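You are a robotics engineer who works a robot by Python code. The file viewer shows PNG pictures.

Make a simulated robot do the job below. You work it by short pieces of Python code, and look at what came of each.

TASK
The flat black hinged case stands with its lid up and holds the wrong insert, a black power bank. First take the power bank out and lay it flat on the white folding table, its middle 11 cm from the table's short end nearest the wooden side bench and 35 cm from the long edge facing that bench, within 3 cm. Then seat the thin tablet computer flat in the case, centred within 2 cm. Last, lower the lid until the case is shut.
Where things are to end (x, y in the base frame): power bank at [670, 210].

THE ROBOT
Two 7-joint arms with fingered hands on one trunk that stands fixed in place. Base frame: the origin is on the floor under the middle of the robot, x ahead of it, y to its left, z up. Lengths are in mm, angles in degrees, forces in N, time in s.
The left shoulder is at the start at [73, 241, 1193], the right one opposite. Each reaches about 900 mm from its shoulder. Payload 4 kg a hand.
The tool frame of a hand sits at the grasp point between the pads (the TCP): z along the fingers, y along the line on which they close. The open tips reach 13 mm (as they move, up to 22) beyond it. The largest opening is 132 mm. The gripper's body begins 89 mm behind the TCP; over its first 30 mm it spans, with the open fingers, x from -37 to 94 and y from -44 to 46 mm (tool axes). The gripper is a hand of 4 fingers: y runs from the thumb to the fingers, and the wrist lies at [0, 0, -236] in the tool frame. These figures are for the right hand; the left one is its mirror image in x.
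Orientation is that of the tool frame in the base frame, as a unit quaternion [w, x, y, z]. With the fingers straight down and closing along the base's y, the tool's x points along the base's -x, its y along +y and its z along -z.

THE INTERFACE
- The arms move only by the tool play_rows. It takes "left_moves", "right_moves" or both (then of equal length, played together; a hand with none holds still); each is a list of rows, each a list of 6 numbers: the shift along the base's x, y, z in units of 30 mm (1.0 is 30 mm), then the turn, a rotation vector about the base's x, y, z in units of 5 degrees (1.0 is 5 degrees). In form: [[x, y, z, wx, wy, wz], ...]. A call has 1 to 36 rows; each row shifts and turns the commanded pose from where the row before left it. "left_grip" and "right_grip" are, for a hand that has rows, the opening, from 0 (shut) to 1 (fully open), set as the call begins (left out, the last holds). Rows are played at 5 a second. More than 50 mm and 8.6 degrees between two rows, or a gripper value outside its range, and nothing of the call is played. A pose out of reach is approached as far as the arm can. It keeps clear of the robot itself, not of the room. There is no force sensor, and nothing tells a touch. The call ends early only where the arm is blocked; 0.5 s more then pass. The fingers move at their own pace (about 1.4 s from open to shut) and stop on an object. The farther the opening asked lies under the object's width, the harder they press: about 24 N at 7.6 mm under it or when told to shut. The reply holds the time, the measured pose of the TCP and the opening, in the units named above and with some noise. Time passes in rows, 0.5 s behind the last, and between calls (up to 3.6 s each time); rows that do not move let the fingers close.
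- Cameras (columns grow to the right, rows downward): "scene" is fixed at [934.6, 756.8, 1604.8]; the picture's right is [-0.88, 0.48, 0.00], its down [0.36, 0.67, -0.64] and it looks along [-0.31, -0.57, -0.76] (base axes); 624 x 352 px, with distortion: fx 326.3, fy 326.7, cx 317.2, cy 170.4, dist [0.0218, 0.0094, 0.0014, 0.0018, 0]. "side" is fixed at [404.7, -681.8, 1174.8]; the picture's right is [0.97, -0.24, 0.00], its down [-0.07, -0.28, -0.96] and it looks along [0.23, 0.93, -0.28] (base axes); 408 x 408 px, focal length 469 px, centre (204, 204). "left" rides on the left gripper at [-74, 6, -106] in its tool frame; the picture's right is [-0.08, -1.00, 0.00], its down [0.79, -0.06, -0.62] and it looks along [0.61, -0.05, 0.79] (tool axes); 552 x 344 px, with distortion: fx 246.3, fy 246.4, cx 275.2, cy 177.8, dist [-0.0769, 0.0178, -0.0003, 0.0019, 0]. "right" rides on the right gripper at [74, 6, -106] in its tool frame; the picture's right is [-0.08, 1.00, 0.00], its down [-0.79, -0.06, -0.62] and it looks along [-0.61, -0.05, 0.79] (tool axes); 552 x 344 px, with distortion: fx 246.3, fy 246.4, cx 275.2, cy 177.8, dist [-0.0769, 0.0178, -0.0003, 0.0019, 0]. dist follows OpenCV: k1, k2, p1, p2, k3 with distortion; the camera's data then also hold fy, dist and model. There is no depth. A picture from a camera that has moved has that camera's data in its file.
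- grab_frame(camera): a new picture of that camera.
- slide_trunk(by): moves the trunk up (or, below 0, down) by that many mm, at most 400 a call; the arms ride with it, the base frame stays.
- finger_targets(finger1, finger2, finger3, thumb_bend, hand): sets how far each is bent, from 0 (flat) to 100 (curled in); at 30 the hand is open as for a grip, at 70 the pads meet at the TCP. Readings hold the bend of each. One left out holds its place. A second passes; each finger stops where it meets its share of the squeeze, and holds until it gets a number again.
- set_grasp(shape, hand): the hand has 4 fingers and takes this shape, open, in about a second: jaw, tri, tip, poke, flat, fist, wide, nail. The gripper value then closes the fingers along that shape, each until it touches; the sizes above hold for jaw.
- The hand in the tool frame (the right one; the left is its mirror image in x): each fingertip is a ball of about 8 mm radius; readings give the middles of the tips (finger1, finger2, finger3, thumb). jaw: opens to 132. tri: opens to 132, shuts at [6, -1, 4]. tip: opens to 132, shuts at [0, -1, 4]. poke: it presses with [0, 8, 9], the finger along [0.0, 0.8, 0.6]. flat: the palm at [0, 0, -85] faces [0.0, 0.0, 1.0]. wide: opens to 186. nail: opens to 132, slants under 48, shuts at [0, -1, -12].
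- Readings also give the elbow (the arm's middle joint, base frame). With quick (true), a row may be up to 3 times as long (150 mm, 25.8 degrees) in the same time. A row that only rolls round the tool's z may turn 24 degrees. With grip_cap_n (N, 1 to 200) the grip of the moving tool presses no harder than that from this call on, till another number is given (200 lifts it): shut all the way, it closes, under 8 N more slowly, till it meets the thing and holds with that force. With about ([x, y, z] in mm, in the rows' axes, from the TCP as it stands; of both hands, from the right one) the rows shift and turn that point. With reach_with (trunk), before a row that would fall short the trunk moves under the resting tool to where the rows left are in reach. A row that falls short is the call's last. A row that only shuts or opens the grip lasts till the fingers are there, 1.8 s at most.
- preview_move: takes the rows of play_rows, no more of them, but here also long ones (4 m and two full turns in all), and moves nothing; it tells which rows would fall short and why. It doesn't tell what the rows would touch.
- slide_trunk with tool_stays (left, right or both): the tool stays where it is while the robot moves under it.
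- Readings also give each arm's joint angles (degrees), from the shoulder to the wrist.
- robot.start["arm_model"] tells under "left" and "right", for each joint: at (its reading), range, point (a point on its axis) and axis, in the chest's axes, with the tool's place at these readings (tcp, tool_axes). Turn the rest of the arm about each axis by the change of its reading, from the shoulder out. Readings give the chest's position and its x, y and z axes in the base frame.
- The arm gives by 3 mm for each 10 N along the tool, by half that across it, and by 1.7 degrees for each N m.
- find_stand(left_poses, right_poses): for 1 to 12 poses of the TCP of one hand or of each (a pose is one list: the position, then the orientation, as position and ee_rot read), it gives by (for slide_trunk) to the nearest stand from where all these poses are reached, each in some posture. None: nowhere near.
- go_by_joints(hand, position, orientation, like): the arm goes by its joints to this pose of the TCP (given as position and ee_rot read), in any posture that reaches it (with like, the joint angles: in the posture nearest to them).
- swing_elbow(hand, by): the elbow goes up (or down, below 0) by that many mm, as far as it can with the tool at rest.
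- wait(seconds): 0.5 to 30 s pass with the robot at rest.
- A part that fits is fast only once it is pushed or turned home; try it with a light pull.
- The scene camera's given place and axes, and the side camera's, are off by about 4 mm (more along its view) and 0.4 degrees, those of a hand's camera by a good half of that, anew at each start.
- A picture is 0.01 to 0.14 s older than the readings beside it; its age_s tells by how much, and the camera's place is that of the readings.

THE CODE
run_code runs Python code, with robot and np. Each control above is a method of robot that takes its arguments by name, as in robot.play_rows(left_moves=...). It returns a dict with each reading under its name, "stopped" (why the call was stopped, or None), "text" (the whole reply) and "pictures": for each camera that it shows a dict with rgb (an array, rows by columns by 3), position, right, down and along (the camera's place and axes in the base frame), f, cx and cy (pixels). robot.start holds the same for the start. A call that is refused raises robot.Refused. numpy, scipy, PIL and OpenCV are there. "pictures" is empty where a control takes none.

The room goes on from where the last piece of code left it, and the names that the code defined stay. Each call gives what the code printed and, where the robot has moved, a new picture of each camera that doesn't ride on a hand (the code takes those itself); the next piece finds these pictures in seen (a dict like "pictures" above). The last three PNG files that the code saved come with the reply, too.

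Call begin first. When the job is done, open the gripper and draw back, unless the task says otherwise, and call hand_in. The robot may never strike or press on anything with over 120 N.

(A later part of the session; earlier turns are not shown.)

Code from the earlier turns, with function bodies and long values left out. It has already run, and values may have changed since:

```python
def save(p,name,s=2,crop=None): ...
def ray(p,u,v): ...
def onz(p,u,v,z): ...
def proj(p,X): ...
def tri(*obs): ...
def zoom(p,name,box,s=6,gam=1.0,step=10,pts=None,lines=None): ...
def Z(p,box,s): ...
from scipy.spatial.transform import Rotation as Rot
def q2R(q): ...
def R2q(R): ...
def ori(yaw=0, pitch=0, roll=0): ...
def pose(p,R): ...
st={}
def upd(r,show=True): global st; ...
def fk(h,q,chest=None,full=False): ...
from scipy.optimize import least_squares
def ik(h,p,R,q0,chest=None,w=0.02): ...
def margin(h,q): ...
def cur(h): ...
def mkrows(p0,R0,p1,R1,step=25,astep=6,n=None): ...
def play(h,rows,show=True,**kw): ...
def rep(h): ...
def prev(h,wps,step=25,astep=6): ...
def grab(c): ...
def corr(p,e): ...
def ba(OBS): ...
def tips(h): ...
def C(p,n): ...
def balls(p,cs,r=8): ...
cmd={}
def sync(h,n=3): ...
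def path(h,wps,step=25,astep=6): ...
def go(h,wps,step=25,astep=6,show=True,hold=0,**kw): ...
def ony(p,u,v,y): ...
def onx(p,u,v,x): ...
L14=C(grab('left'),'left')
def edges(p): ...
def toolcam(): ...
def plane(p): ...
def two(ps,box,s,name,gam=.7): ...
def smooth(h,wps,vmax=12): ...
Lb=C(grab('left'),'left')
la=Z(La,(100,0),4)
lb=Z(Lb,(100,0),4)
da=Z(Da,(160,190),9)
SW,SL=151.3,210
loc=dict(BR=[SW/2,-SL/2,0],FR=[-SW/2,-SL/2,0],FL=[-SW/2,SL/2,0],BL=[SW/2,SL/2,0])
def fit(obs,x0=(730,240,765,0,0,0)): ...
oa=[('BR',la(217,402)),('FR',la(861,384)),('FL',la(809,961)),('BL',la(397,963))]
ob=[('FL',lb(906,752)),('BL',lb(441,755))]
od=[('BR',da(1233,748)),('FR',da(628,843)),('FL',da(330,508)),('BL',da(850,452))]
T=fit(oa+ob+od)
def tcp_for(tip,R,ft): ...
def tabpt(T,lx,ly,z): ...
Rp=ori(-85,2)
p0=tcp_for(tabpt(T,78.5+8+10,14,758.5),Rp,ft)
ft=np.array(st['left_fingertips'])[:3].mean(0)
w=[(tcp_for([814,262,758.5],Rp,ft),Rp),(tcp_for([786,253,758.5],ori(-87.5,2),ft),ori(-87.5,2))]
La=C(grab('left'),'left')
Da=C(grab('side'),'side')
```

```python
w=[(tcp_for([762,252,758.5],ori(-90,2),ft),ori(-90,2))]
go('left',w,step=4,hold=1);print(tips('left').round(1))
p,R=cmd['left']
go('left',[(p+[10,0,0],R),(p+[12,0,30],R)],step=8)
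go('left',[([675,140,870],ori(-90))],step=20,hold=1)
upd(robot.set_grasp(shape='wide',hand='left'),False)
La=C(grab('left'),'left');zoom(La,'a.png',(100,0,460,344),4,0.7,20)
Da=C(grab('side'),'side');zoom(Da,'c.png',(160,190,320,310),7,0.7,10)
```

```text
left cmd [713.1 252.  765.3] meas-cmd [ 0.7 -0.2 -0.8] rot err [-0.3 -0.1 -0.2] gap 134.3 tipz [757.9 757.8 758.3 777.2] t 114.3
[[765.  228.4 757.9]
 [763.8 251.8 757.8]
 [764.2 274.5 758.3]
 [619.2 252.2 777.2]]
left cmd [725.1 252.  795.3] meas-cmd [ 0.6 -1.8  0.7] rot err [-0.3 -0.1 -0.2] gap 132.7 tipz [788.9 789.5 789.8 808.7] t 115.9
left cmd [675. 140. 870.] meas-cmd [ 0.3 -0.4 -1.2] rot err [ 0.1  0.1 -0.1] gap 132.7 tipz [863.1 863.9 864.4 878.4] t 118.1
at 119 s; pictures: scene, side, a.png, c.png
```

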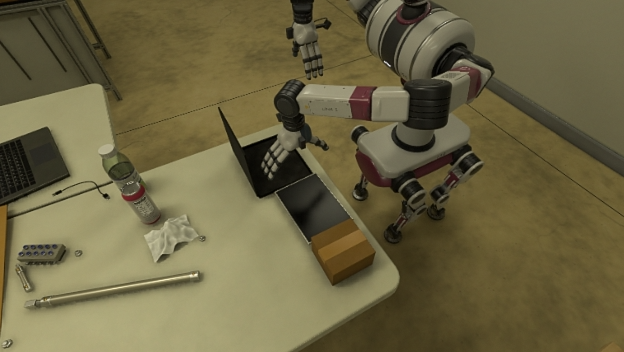

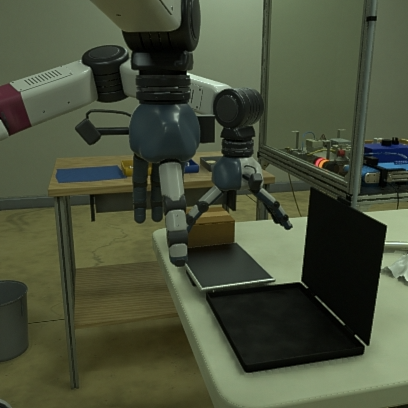

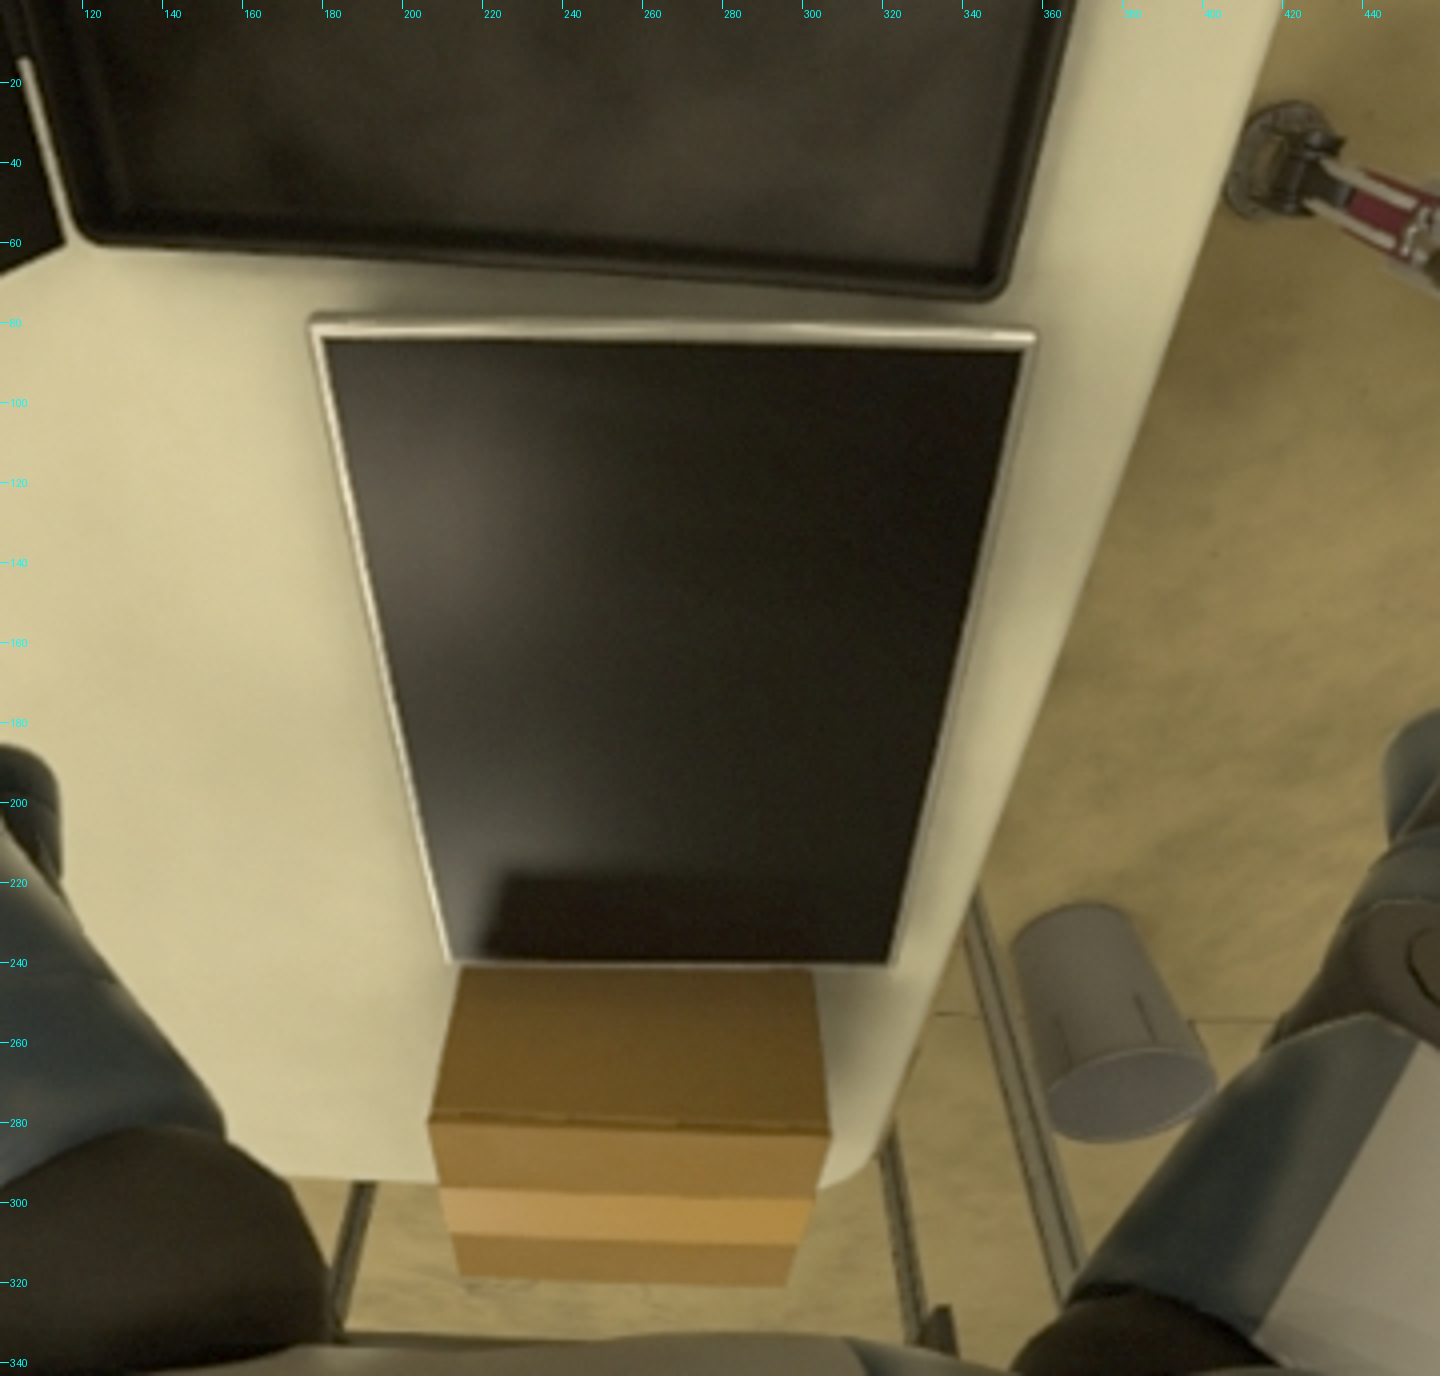

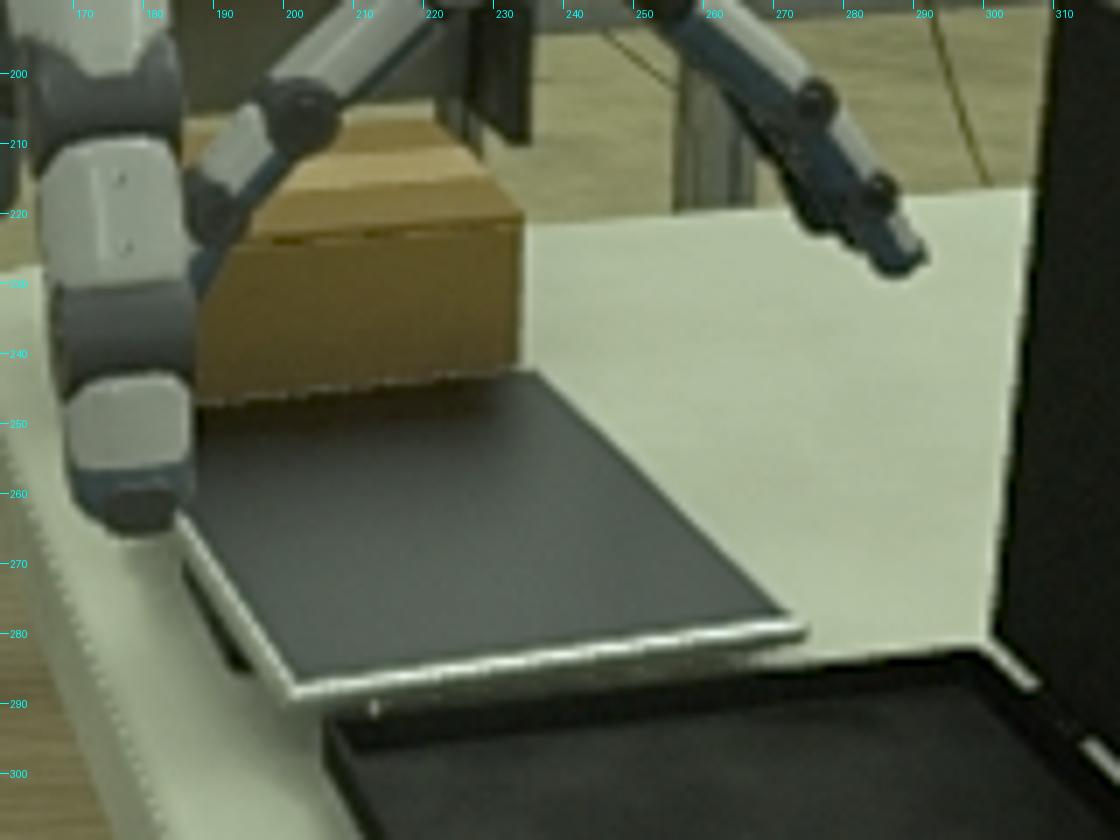

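```python
la=Z(La,(100,0),4)
T=fit([('BR',la(323,338)),('FR',la(1023,351)),('FL',la(889,962)),('BL',la(454,960))])
Rg=ori(-90+T[5],-0.6)
c=np.array([T[0],T[1],0])
go('left',[(c+[0,0,790],Rg)],step=20,left_grip=0.95,hold=1)
go('left',[(c+[0,0,753.5],Rg)],step=8,hold=2)
print(tips('left').round(1))
La=C(grab('left'),'left');print(plane(La));zoom(La,'a.png',(0,0,552,344),2,0.7,20)
```

```text
[ 6.766e+02  2.370e+02  7.617e+02  3.000e-01 -3.000e-01  2.900e+00] rms 0.2
left cmd [676.6 237.  790. ] meas-cmd [ 0.8  0.6 -1.2] rot err [-0.1  0.2 -0.1] gap 177.5 tipz [797.5 798.3 799.3 800.4] t 120.8
left cmd [676.6 237.  753.5] meas-cmd [ 0.3  0.5 -1.1] rot err [ 0.   0.3 -0.1] gap 177.5 tipz [760.9 761.7 762.8 764.1] t 122.3
[[773.8 218.2 760.9]
 [773.6 241.9 761.7]
 [771.8 265.3 762.8]
 [579.6 232.6 764.1]]
[[-73.1, 0.4, -8.7], [-55.4, 3.9, -3.7], [23.6, 5.3, -1.8], [73.0, -0.7, -10.1]]
at 122 s; pictures: scene, side, a.png
```

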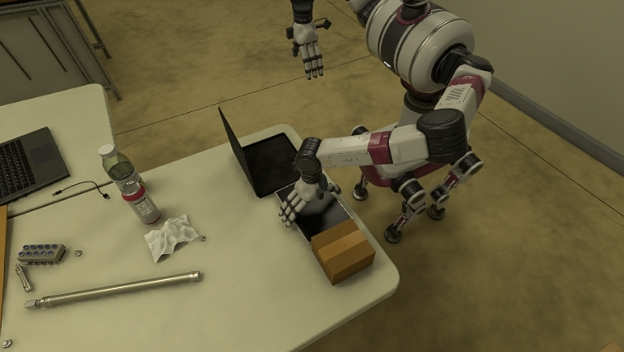

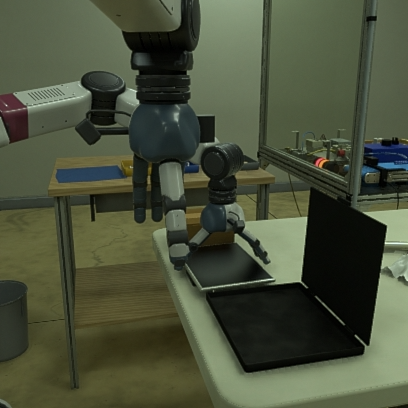

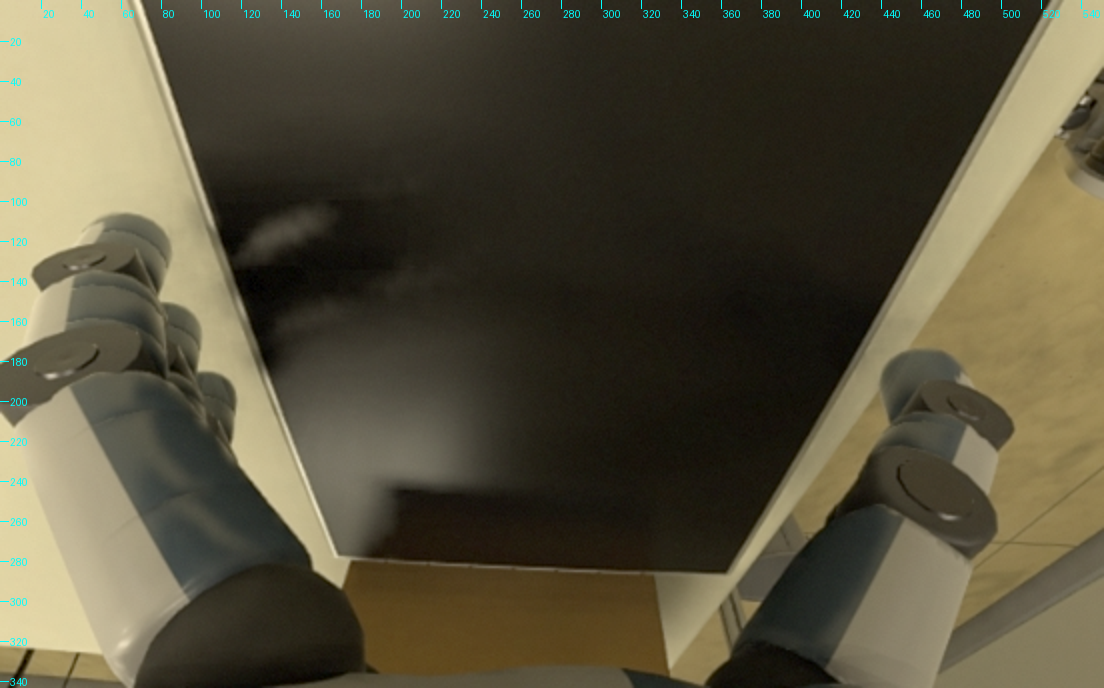

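```python
def edges(p):
    g=np.asarray(p['rgb']).astype(float).mean(2);out=[]
    for v in (10,60,200,260):
        row=g[v-1:v+2].mean(0);d=np.diff(row);o=[]
        k=int(110+v*0.32)
        while k>30 and not(d[k]<-12): k-=1
        while d[k-1]<d[k]:k-=1
        l=k
        k=int(470-v*0.5)
        while k<545 and not(d[k]>10): k+=1
        while d[k+1]>d[k]:k+=1
        for k,sg in((l,-1),(k,1)):
            w=np.clip(sg*d[k-1:k+2],0,None);o.append(round(float((w*np.arange(k-1,k+2)).sum()/max(w.sum(),1e-6)+.5),1))
        out.append(o)
    return out
def chk(tag=''):
    global La
    La=C(grab('left'),'left');a=np.array(plane(La));print(tag,'top z in tool',a[:,2],'y',a[:,1],'gap',st['left_finger_gap']);return a
print(np.array(plane(L14)).T)
chk('open')
go('left',[(None,None)],left_grip=0.88,hold=1)
go('left',[(c+[0,0,754],Rg)],left_grip=0.72,hold=5);chk('shut');print(st['left_fingertips'])
go('left',[(c+[0,0,759],Rg)],step=2,hold=2);chk('lift');print(st['left_fingertips'])
for i in range(3):
    upd(robot.wait(seconds=4),False);chk('wait')
zoom(La,'a.png',(0,0,552,344),2,0.7,20)
Da=C(grab('side'),'side');zoom(Da,'c.png',(160,190,320,310),7,0.7,10)
```

```text
[[-72.9 -56.4  18.1  77.8]
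 [  1.7   1.7   1.6   1.5]
 [ -7.2  -7.3  -7.3  -7.1]]
open top z in tool [-10.  -10.   -9.9 -10. ] y [-0.5 -0.5 -0.5 -0.6] gap 177.5
left cmd [676.6 237.  753.5] meas-cmd [ 0.4  0.6 -1.1] rot err [ 0.   0.3 -0.1] gap 162.9 tipz [757.9 758.3 757.9 758.5] t 123.8
left cmd [676.6 237.  754. ] meas-cmd [ 0.6 -0.4  0.9] rot err [ 0.   0.4 -0.1] gap 157.4 tipz [756.7 756.3 757.3 759.5] t 125.6
shut top z in tool [-8.1 -8.  -8.2 -8.1] y [-1.1 -1.  -0.9 -0.9] gap 157.4
[[-23.5, 85.1, -1.6], [0.4, 84.6, -1.2], [23.1, 85.3, -2.2], [0.7, -89.5, -4.9]]
left cmd [676.6 237.  759. ] meas-cmd [ 1.2 -0.6 -1.7] rot err [ 0.2  0.3 -0.1] gap 156.7 tipz [759.3 759.  760.1 761.7] t 126.7
lift top z in tool [-6.9 -7.  -7.2 -7.5] y [-0.6 -0.6 -0.5 -0.5] gap 156.7
[[-23.5, 85.1, -1.6], [0.4, 84.6, -1.2], [23.1, 85.3, -2.2], [0.7, -89.5, -4.9]]
wait top z in tool [-6.8 -6.8 -7.  -7.1] y [-0.5 -0.4 -0.4 -0.2] gap 157.0
wait top z in tool [-6.7 -6.8 -6.8 -7. ] y [-0.5 -0.4 -0.3 -0.2] gap 157.2
wait top z in tool [-6.8 -6.8 -6.9 -7.1] y [-0.4 -0.4 -0.2 -0.2] gap 157.7
at 139 s; pictures: scene, side, a.png, c.png
```

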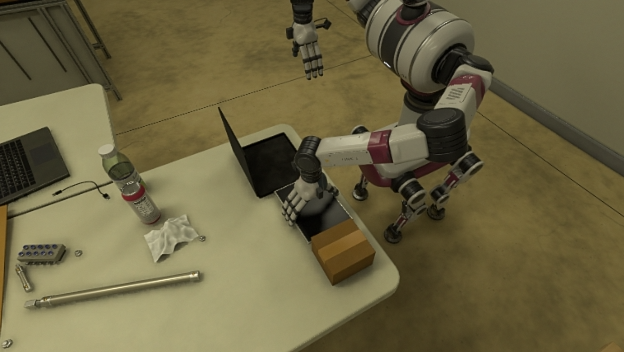

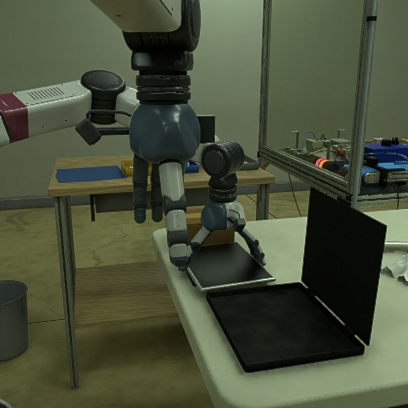

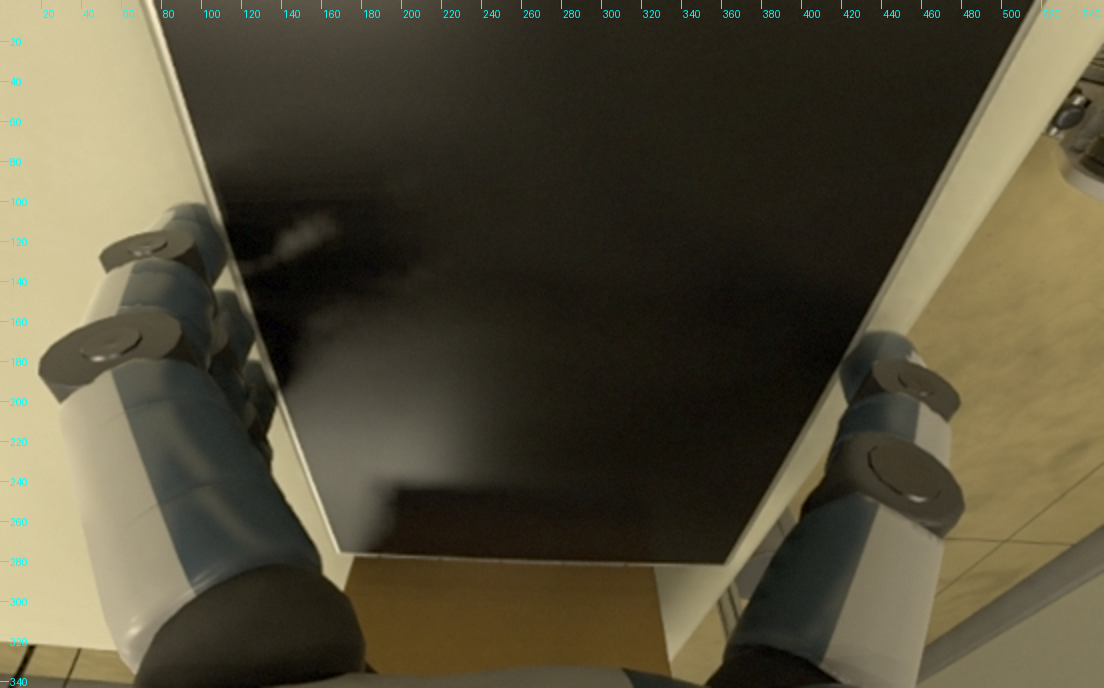

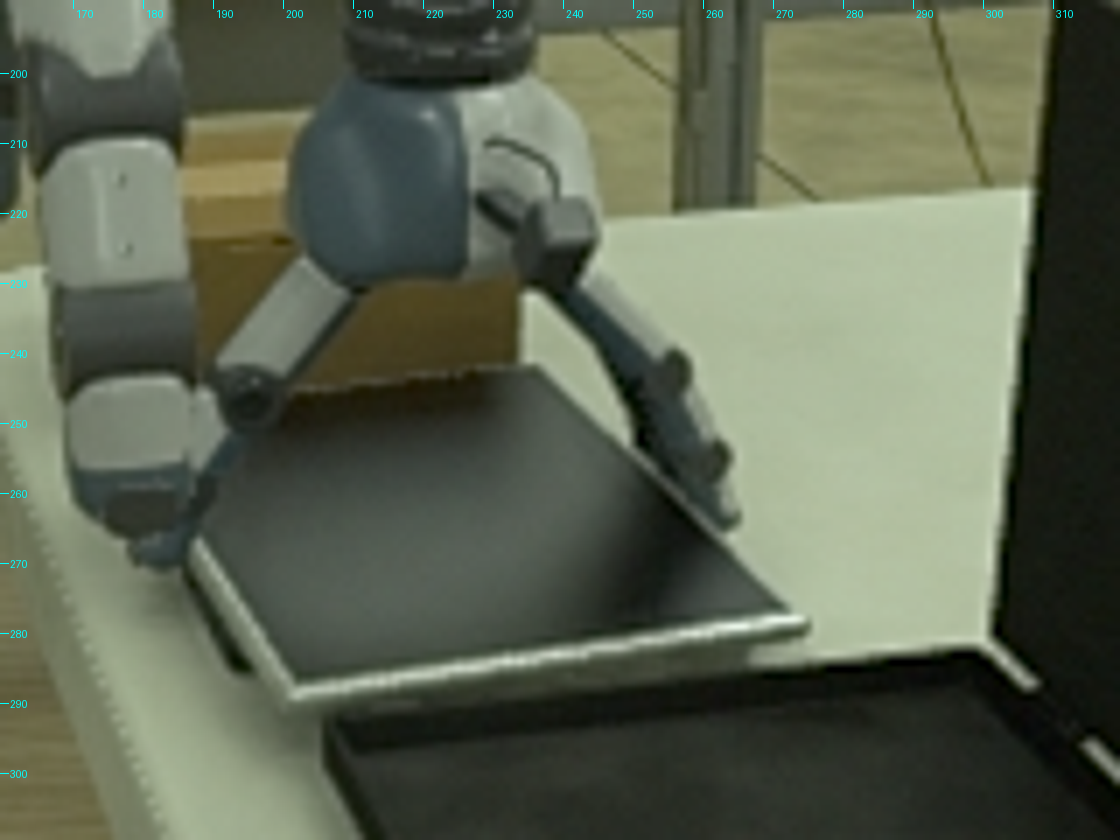

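```python
go('left',[(c+[0,0,755.5],Rg)],step=2,hold=1)
go('left',[(None,None)],left_grip=0.93,hold=2)
Rg=ori(-90+T[5],-1.7)
go('left',[(c+[0.5,0,751.8],Rg)],step=3,hold=2);chk('open')
go('left',[(None,None)],left_grip=0.885,hold=1)
go('left',[(c+[0.5,0,752.3],Rg)],left_grip=0.76,hold=5);chk('shut');print(st['left_fingertips'],tips('left').round(1))
go('left',[(c+[0.5,0,759],Rg)],step=2,hold=2);chk('lift');print(st['left_fingertips'],tips('left').round(1))
# gentle trial moves just over the power bank
go('left',smooth('left',[c+[0,-8,759],c+[0,6,760],c+[0.5,0,759]],6),hold=2);chk('moved');print(st['left_fingertips'])
zoom(La,'a.png',(0,0,552,344),2,0.7,20)
Da=C(grab('side'),'side');zoom(Da,'c.png',(160,190,320,310),7,0.7,10)
```

```text
left cmd [676.6 237.  755.5] meas-cmd [0.7 0.6 0. ] rot err [-0.   0.8 -0.1] gap 157.7 tipz [757.7 756.7 757.5 760.7] t 139.5
left cmd [676.6 237.  755.5] meas-cmd [ 1.2  0.8 -1. ] rot err [ 0.1  0.2 -0.1] gap 173.9 tipz [763.1 763.6 763.6 765.2] t 141.0
left cmd [677.1 237.  751.8] meas-cmd [ 0.4  1.6 -1.8] rot err [ 0.   0.2 -0.3] gap 173.9 tipz [760.4 760.8 760.8 759. ] t 142.0
open top z in tool [-12.3 -12.3 -12.5 -12.9] y [-2.3 -2.2 -2.1 -2.2] gap 173.9
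left cmd [677.1 237.  751.8] meas-cmd [ 0.3  1.6 -1.6] rot err [ 0.   0.2 -0.3] gap 162.0 tipz [757.5 757.3 758.1 754.8] t 143.1
left cmd [677.1 237.  752.3] meas-cmd [-1.2  0.7 -1. ] rot err [ 0.   0.4 -0.1] gap 161.9 tipz [756.7 756.1 755.6 754.4] t 144.9
shut top z in tool [-11.  -11.1 -11.2 -11.3] y [-0.7 -0.7 -0.5 -0.4] gap 161.9
[[-22.9, 86.1, -3.4], [-0.1, 86.5, -2.8], [23.0, 87.1, -2.3], [-0.1, -88.5, -5.1]] [[762.9 219.  756.7]
 [762.2 241.8 756.1]
 [761.7 264.9 755.6]
 [587.4 233.3 754.4]]
left cmd [677.1 237.  759. ] meas-cmd [ 0.4  0.1 -0.7] rot err [ 0.1  0.2 -0.1] gap 162.3 tipz [764.  764.  764.4 761.3] t 146.5
lift top z in tool [-10.5 -10.5 -10.8 -11. ] y [-1.4 -1.3 -1.3 -1.1] gap 162.3
[[-22.9, 86.1, -3.4], [0.8, 85.7, -3.4], [23.1, 85.8, -3.8], [0.2, -89.7, -5.4]] [[764.5 218.4 764. ]
 [762.9 242.  764. ]
 [762.  264.3 764.4]
 [587.8 233.  761.3]]
left cmd [677.1 237.  759. ] meas-cmd [ 1.1  0.8 -1.8] rot err [ 0.1  0.2 -0.1] gap 161.2 tipz [761.2 760.9 761.7 761.2] t 148.7
moved top z in tool [ -9.   -9.3 -10.9 -12.2] y [-2.1 -2.  -1.9 -1.7] gap 161.2
[[-23.3, 85.5, -1.7], [0.0, 84.3, -1.4], [22.7, 85.6, -2.2], [0.8, -89.8, -6.4]]
at 149 s; pictures: scene, side, a.png, c.png
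```

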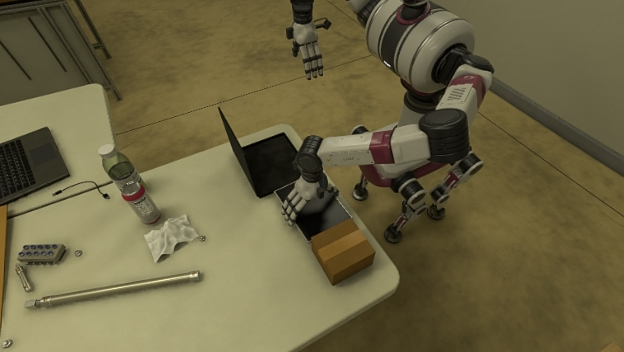

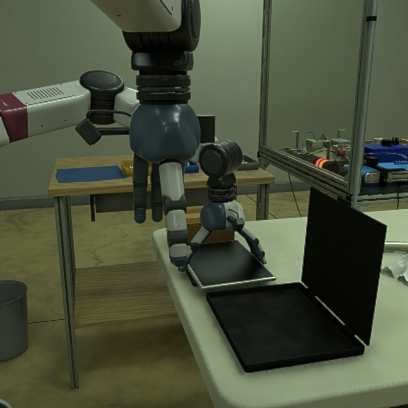

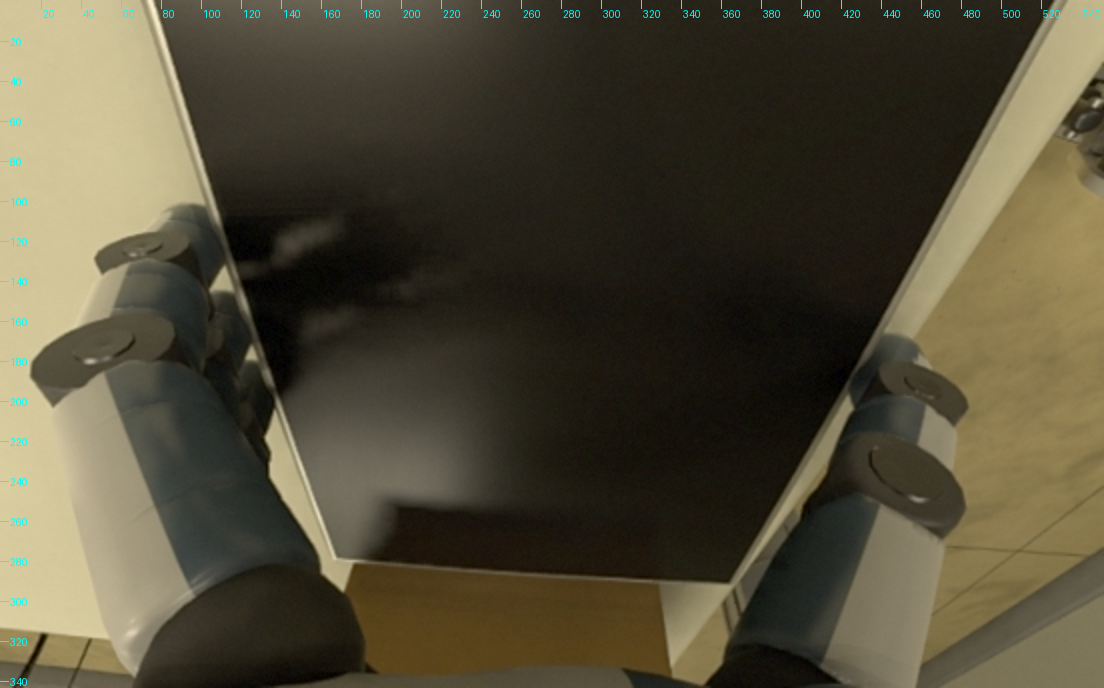

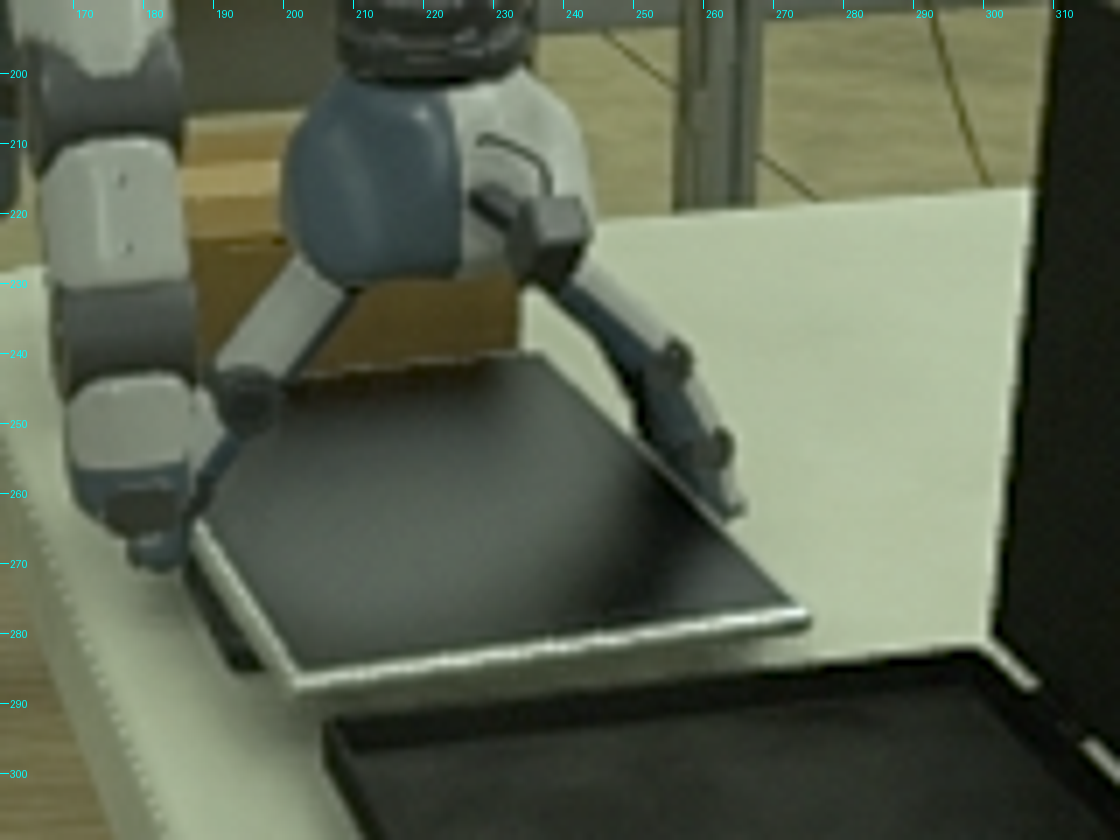

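```python
Rc0=ori(-90,-1.7)
go('left',[([678,236,767.5],Rg)],step=2.5,hold=1);a=chk('up')
go('left',[([680,225,767.5],Rc0)],step=3,astep=.8,hold=1);a=chk('squared')
for y in (180,130,80,35,0):
    mid=a[2,2]
    if mid>-7.5 or abs(a[0,2]-a[3,2])>7 or st['left_finger_gap']<155: print('STOP');break
    go('left',smooth('left',[[683,y,767.5]],9),hold=1,show=False);a=chk(str(y))
print(st['left_fingertips'],tips('left').round(1))
zoom(La,'a.png',(0,0,552,344),3,0.6,20)
Da=C(grab('side'),'side');zoom(Da,'c.png',(180,240,380,380),7,0.55,10)
```

```text
left cmd [678.  236.  767.5] meas-cmd [-0.2 -0.2 -1.2] rot err [ 0.1  0.2 -0.1] gap 160.8 tipz [770.3 770.  770.8 770.3] t 149.7
up top z in tool [ -8.7  -9.1 -11.  -12.3] y [-2.4 -2.4 -2.3 -2.1] gap 160.8
left cmd [680.  225.  767.5] meas-cmd [ 0.6 -0.5 -0.1] rot err [ 0.   0.2 -0. ] gap 161.2 tipz [771.3 770.9 771.8 771.5] t 150.9
squared top z in tool [ -9.   -9.4 -10.8 -12. ] y [-2.2 -2.2 -2.  -1.9] gap 161.2
180 top z in tool [ -8.9  -9.3 -10.8 -11.9] y [-2.2 -2.2 -2.  -1.9] gap 161.2
130 top z in tool [ -8.9  -9.2 -10.8 -11.9] y [-2.2 -2.2 -2.  -1.9] gap 160.9
80 top z in tool [ -8.7  -9.  -10.7 -11.8] y [-2.2 -2.1 -2.  -1.9] gap 160.9
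35 top z in tool [ -9.8  -9.9 -10.5 -10.8] y [-2.1 -2.1 -2.1 -2. ] gap 161.4
0 top z in tool [ -9.7  -9.8 -10.4 -10.8] y [-2.1 -2.1 -2.1 -2. ] gap 161.4
[[-23.3, 85.5, -1.7], [0.0, 84.3, -1.4], [22.7, 85.6, -2.2], [0.8, -89.8, -6.4]] [[ 7.692e+02 -2.320e+01  7.709e+02]
 [ 7.679e+02  1.000e-01  7.705e+02]
 [ 7.692e+02  2.280e+01  7.714e+02]
 [ 5.938e+02  4.000e-01  7.711e+02]]
at 161 s; pictures: scene, side, a.png, c.png
```

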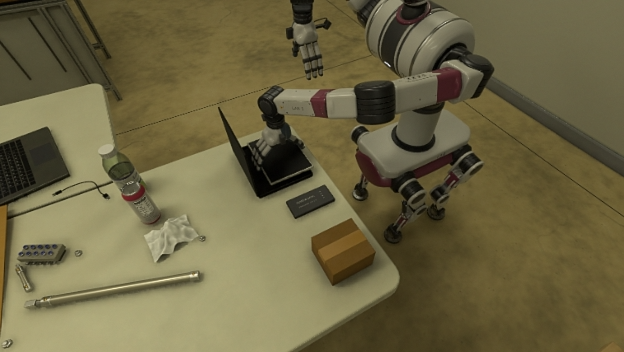

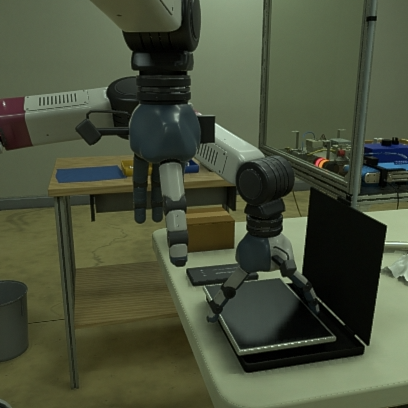

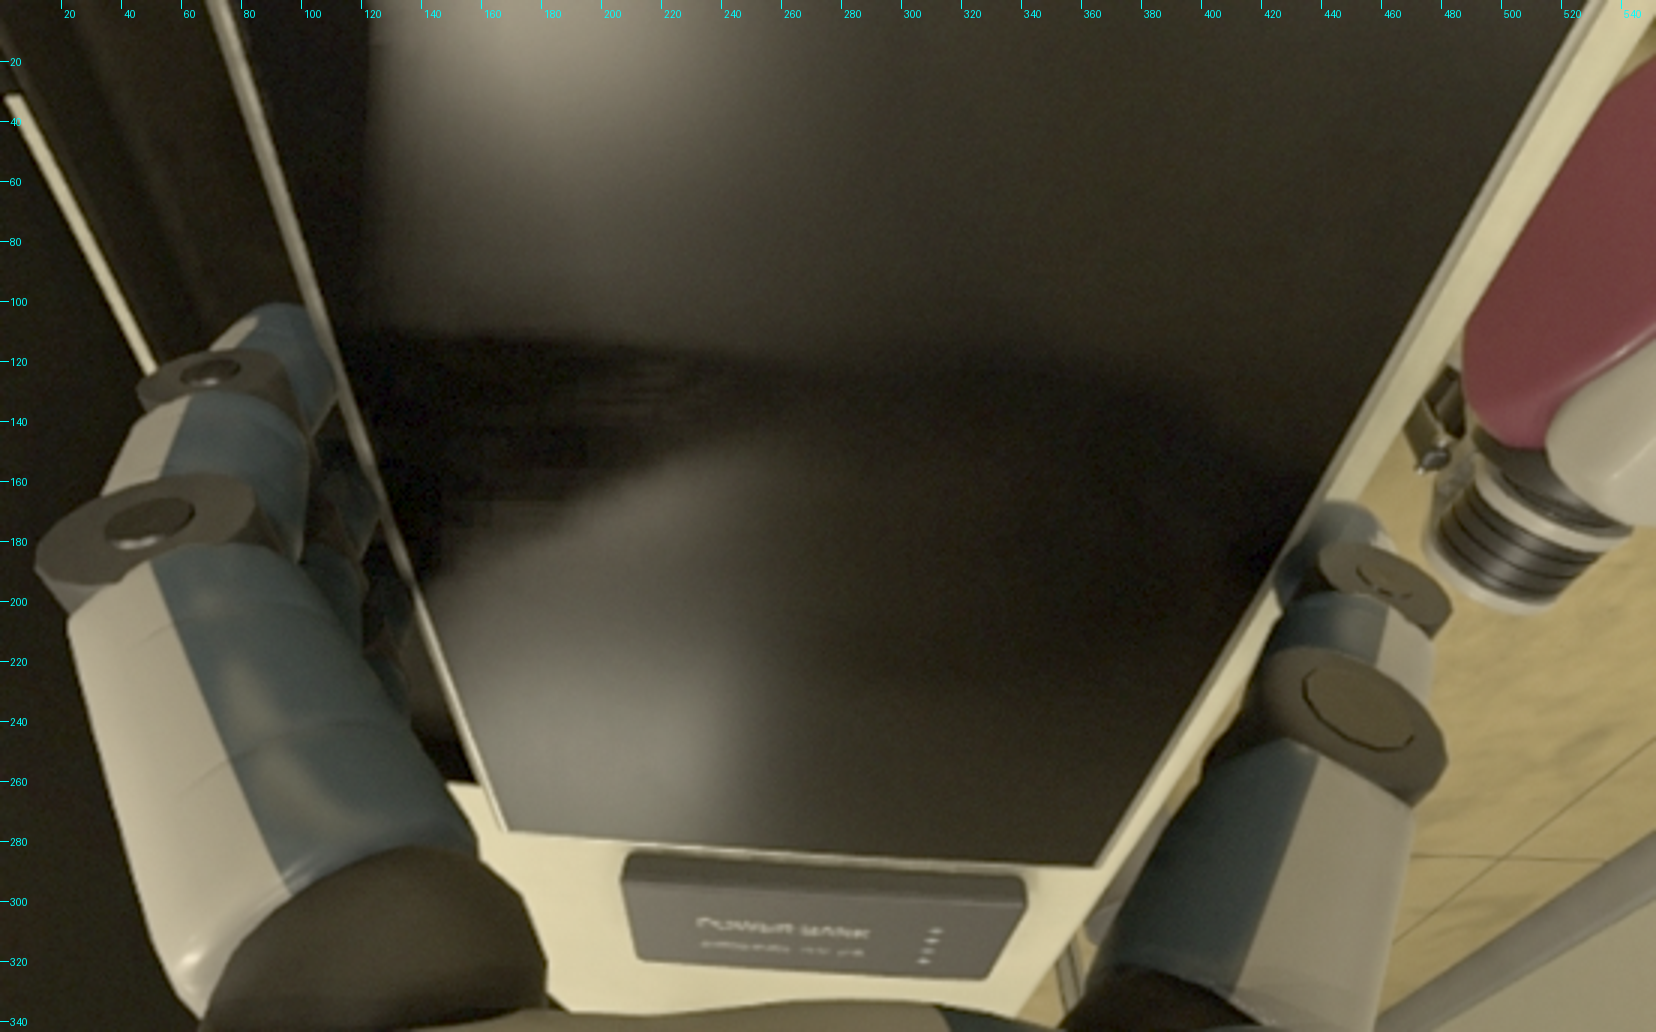

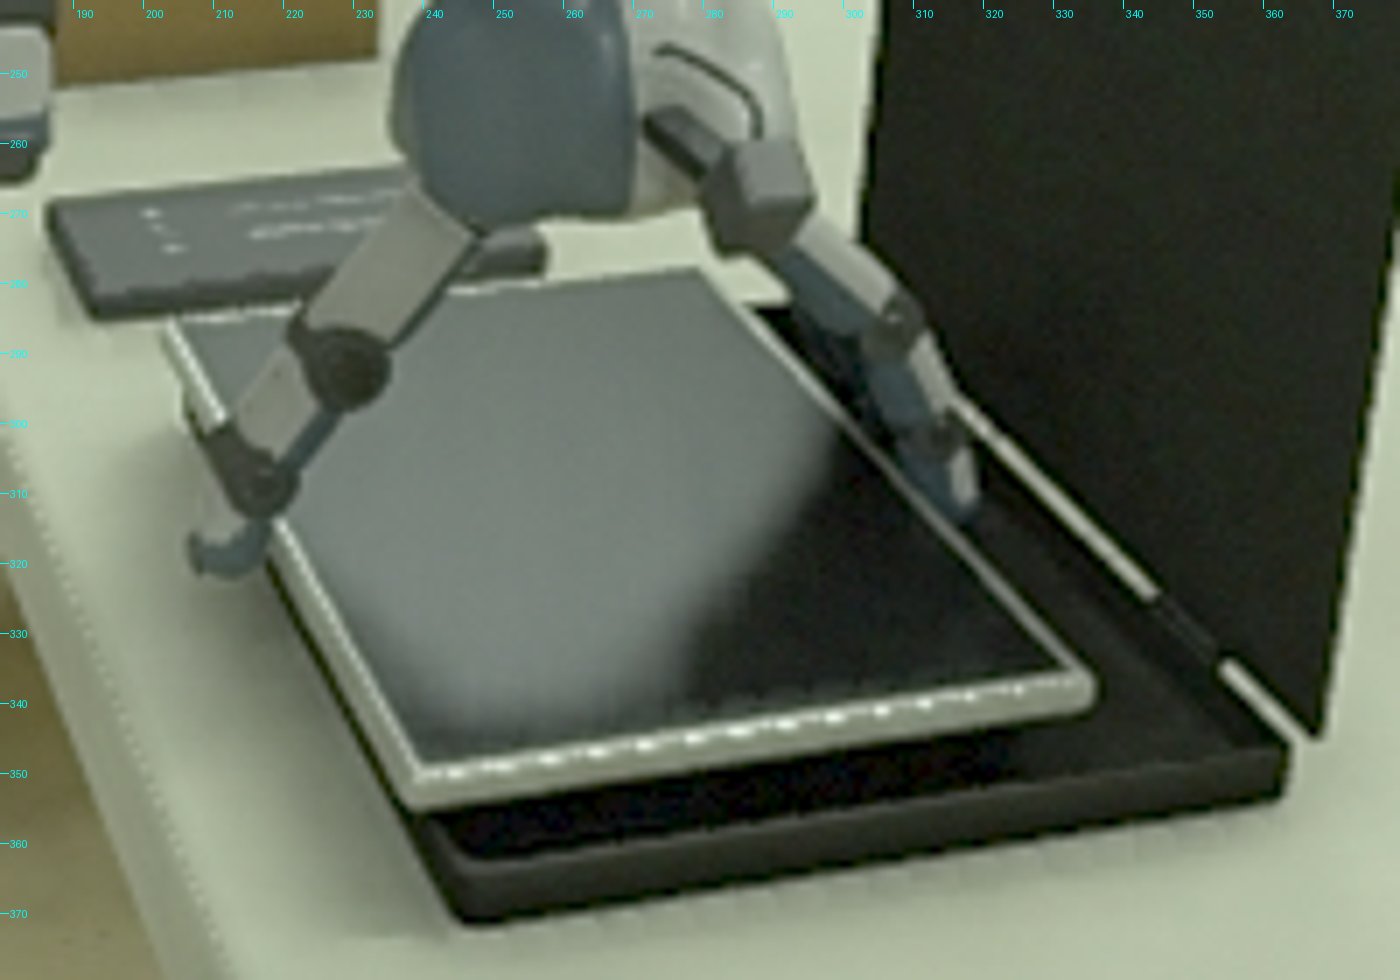

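```python
la=Z(La,(0,0),3);da=Z(Da,(180,240),7)
T=fit([('BL',la(509,830)),('FL',la(1094,865)),('BR',da(1078,669)),('FR',da(420,764)),('FL',da(178,320)),('BL',da(696,270))],(683,0,777,0,0,0))
print(cur('left')[0],cmd['left'][0])
print('far corners by hand cam',onz(*la(509,830),T[2]).round(1),onz(*la(1094,865),T[2]).round(1))
Rm=Rot.from_rotvec(T[3:],degrees=True)
for a,b in((1,-1),(1,1),(-1,1),(-1,-1)):print((T[:3]+Rm.apply([a*78.5,b*108,-7.5])).round(1))
```

```text
[ 6.818e+02 -1.500e+00  7.775e+02  0.000e+00  0.000e+00  1.000e-01] rms 0.35
[ 6.837e+02 -1.000e-01  7.670e+02] [683.    0.  767.5]
far corners by hand cam [757.2 103.9 777.5] [606.  102.9 777.5]
[ 760.5 -109.3  770. ]
[760.  106.7 770. ]
[603.  106.3 770. ]
[ 603.5 -109.7  770. ]
at 161 s; pictures: none, as the robot has not moved
```

```python
go('left',[([686,0.7,756.5],Rc0)],step=2.5,hold=1);chk('on wall')
piv=np.array([612.5,0,758.]);p,R=cmd['left']
dR=Rot.from_euler('y',2.2,degrees=True)
go('left',[(piv+dR.apply(p-piv)+[0,0,-0.3],dR*R)],step=1.5,astep=.6,hold=2);chk('tipped');print(st['left_fingertips'],tips('left').round(1))
Da=C(grab('side'),'side');zoom(Da,'b.png',(180,240,380,380),6,0.55,10)
for g in (0.84,0.87,0.9,0.93):
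    go('left',[(None,None)],left_grip=g,hold=1,show=False);chk(str(g))
print(tips('left').round(1))
zoom(La,'a.png',(0,0,552,344),2,0.6,20)
Da=C(grab('side'),'side');zoom(Da,'c.png',(180,240,380,380),7,0.55,10)
```

```text
left cmd [6.860e+02 7.000e-01 7.565e+02] meas-cmd [ 1.6 -1.4 -1.3] rot err [ 0.   0.2 -0. ] gap 161.4 tipz [759.1 758.7 759.6 759.3] t 162.2
on wall top z in tool [ -9.9 -10.  -10.2 -10.4] y [-2.1 -2.1 -2.1 -1.9] gap 161.4
left cmd [6.859e+02 7.000e-01 7.534e+02] meas-cmd [-0.2 -1.3 -0.7] rot err [ 0.2 -0.1 -0.3] gap 161.4 tipz [753.7 753.5 754.4 759.7] t 163.4
tipped top z in tool [-10.3 -10.2 -10.3 -10.1] y [-2.3 -2.3 -2.3 -2.1] gap 161.4
[[-23.3, 85.5, -1.7], [0.0, 84.3, -1.4], [22.7, 85.6, -2.2], [0.8, -89.8, -6.4]] [[ 7.711e+02 -2.440e+01  7.537e+02]
 [ 7.700e+02 -1.100e+00  7.535e+02]
 [ 7.714e+02  2.160e+01  7.544e+02]
 [ 5.960e+02  7.000e-01  7.597e+02]]
0.84 top z in tool [-10.3 -10.3 -10.2 -10.2] y [-2.7 -2.6 -2.6 -2.5] gap 161.3
0.87 top z in tool [-7.6 -7.7 -7.5 -7.5] y [-4.4 -4.4 -4.3 -4.2] gap 162.6
0.9 top z in tool [-7.8 -7.7 -7.6 -7.5] y [-4.2 -4.2 -4.2 -4.2] gap 170.1
0.93 top z in tool [-7.6 -7.5 -7.4 -7.4] y [-4.3 -4.3 -4.2 -4.2] gap 173.4
[[ 7.803e+02 -2.480e+01  7.603e+02]
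 [ 7.803e+02 -1.600e+00  7.604e+02]
 [ 7.802e+02  2.170e+01  7.600e+02]
 [ 5.894e+02 -5.000e-01  7.633e+02]]
at 167 s; pictures: scene, side, b.png, a.png, c.png
```

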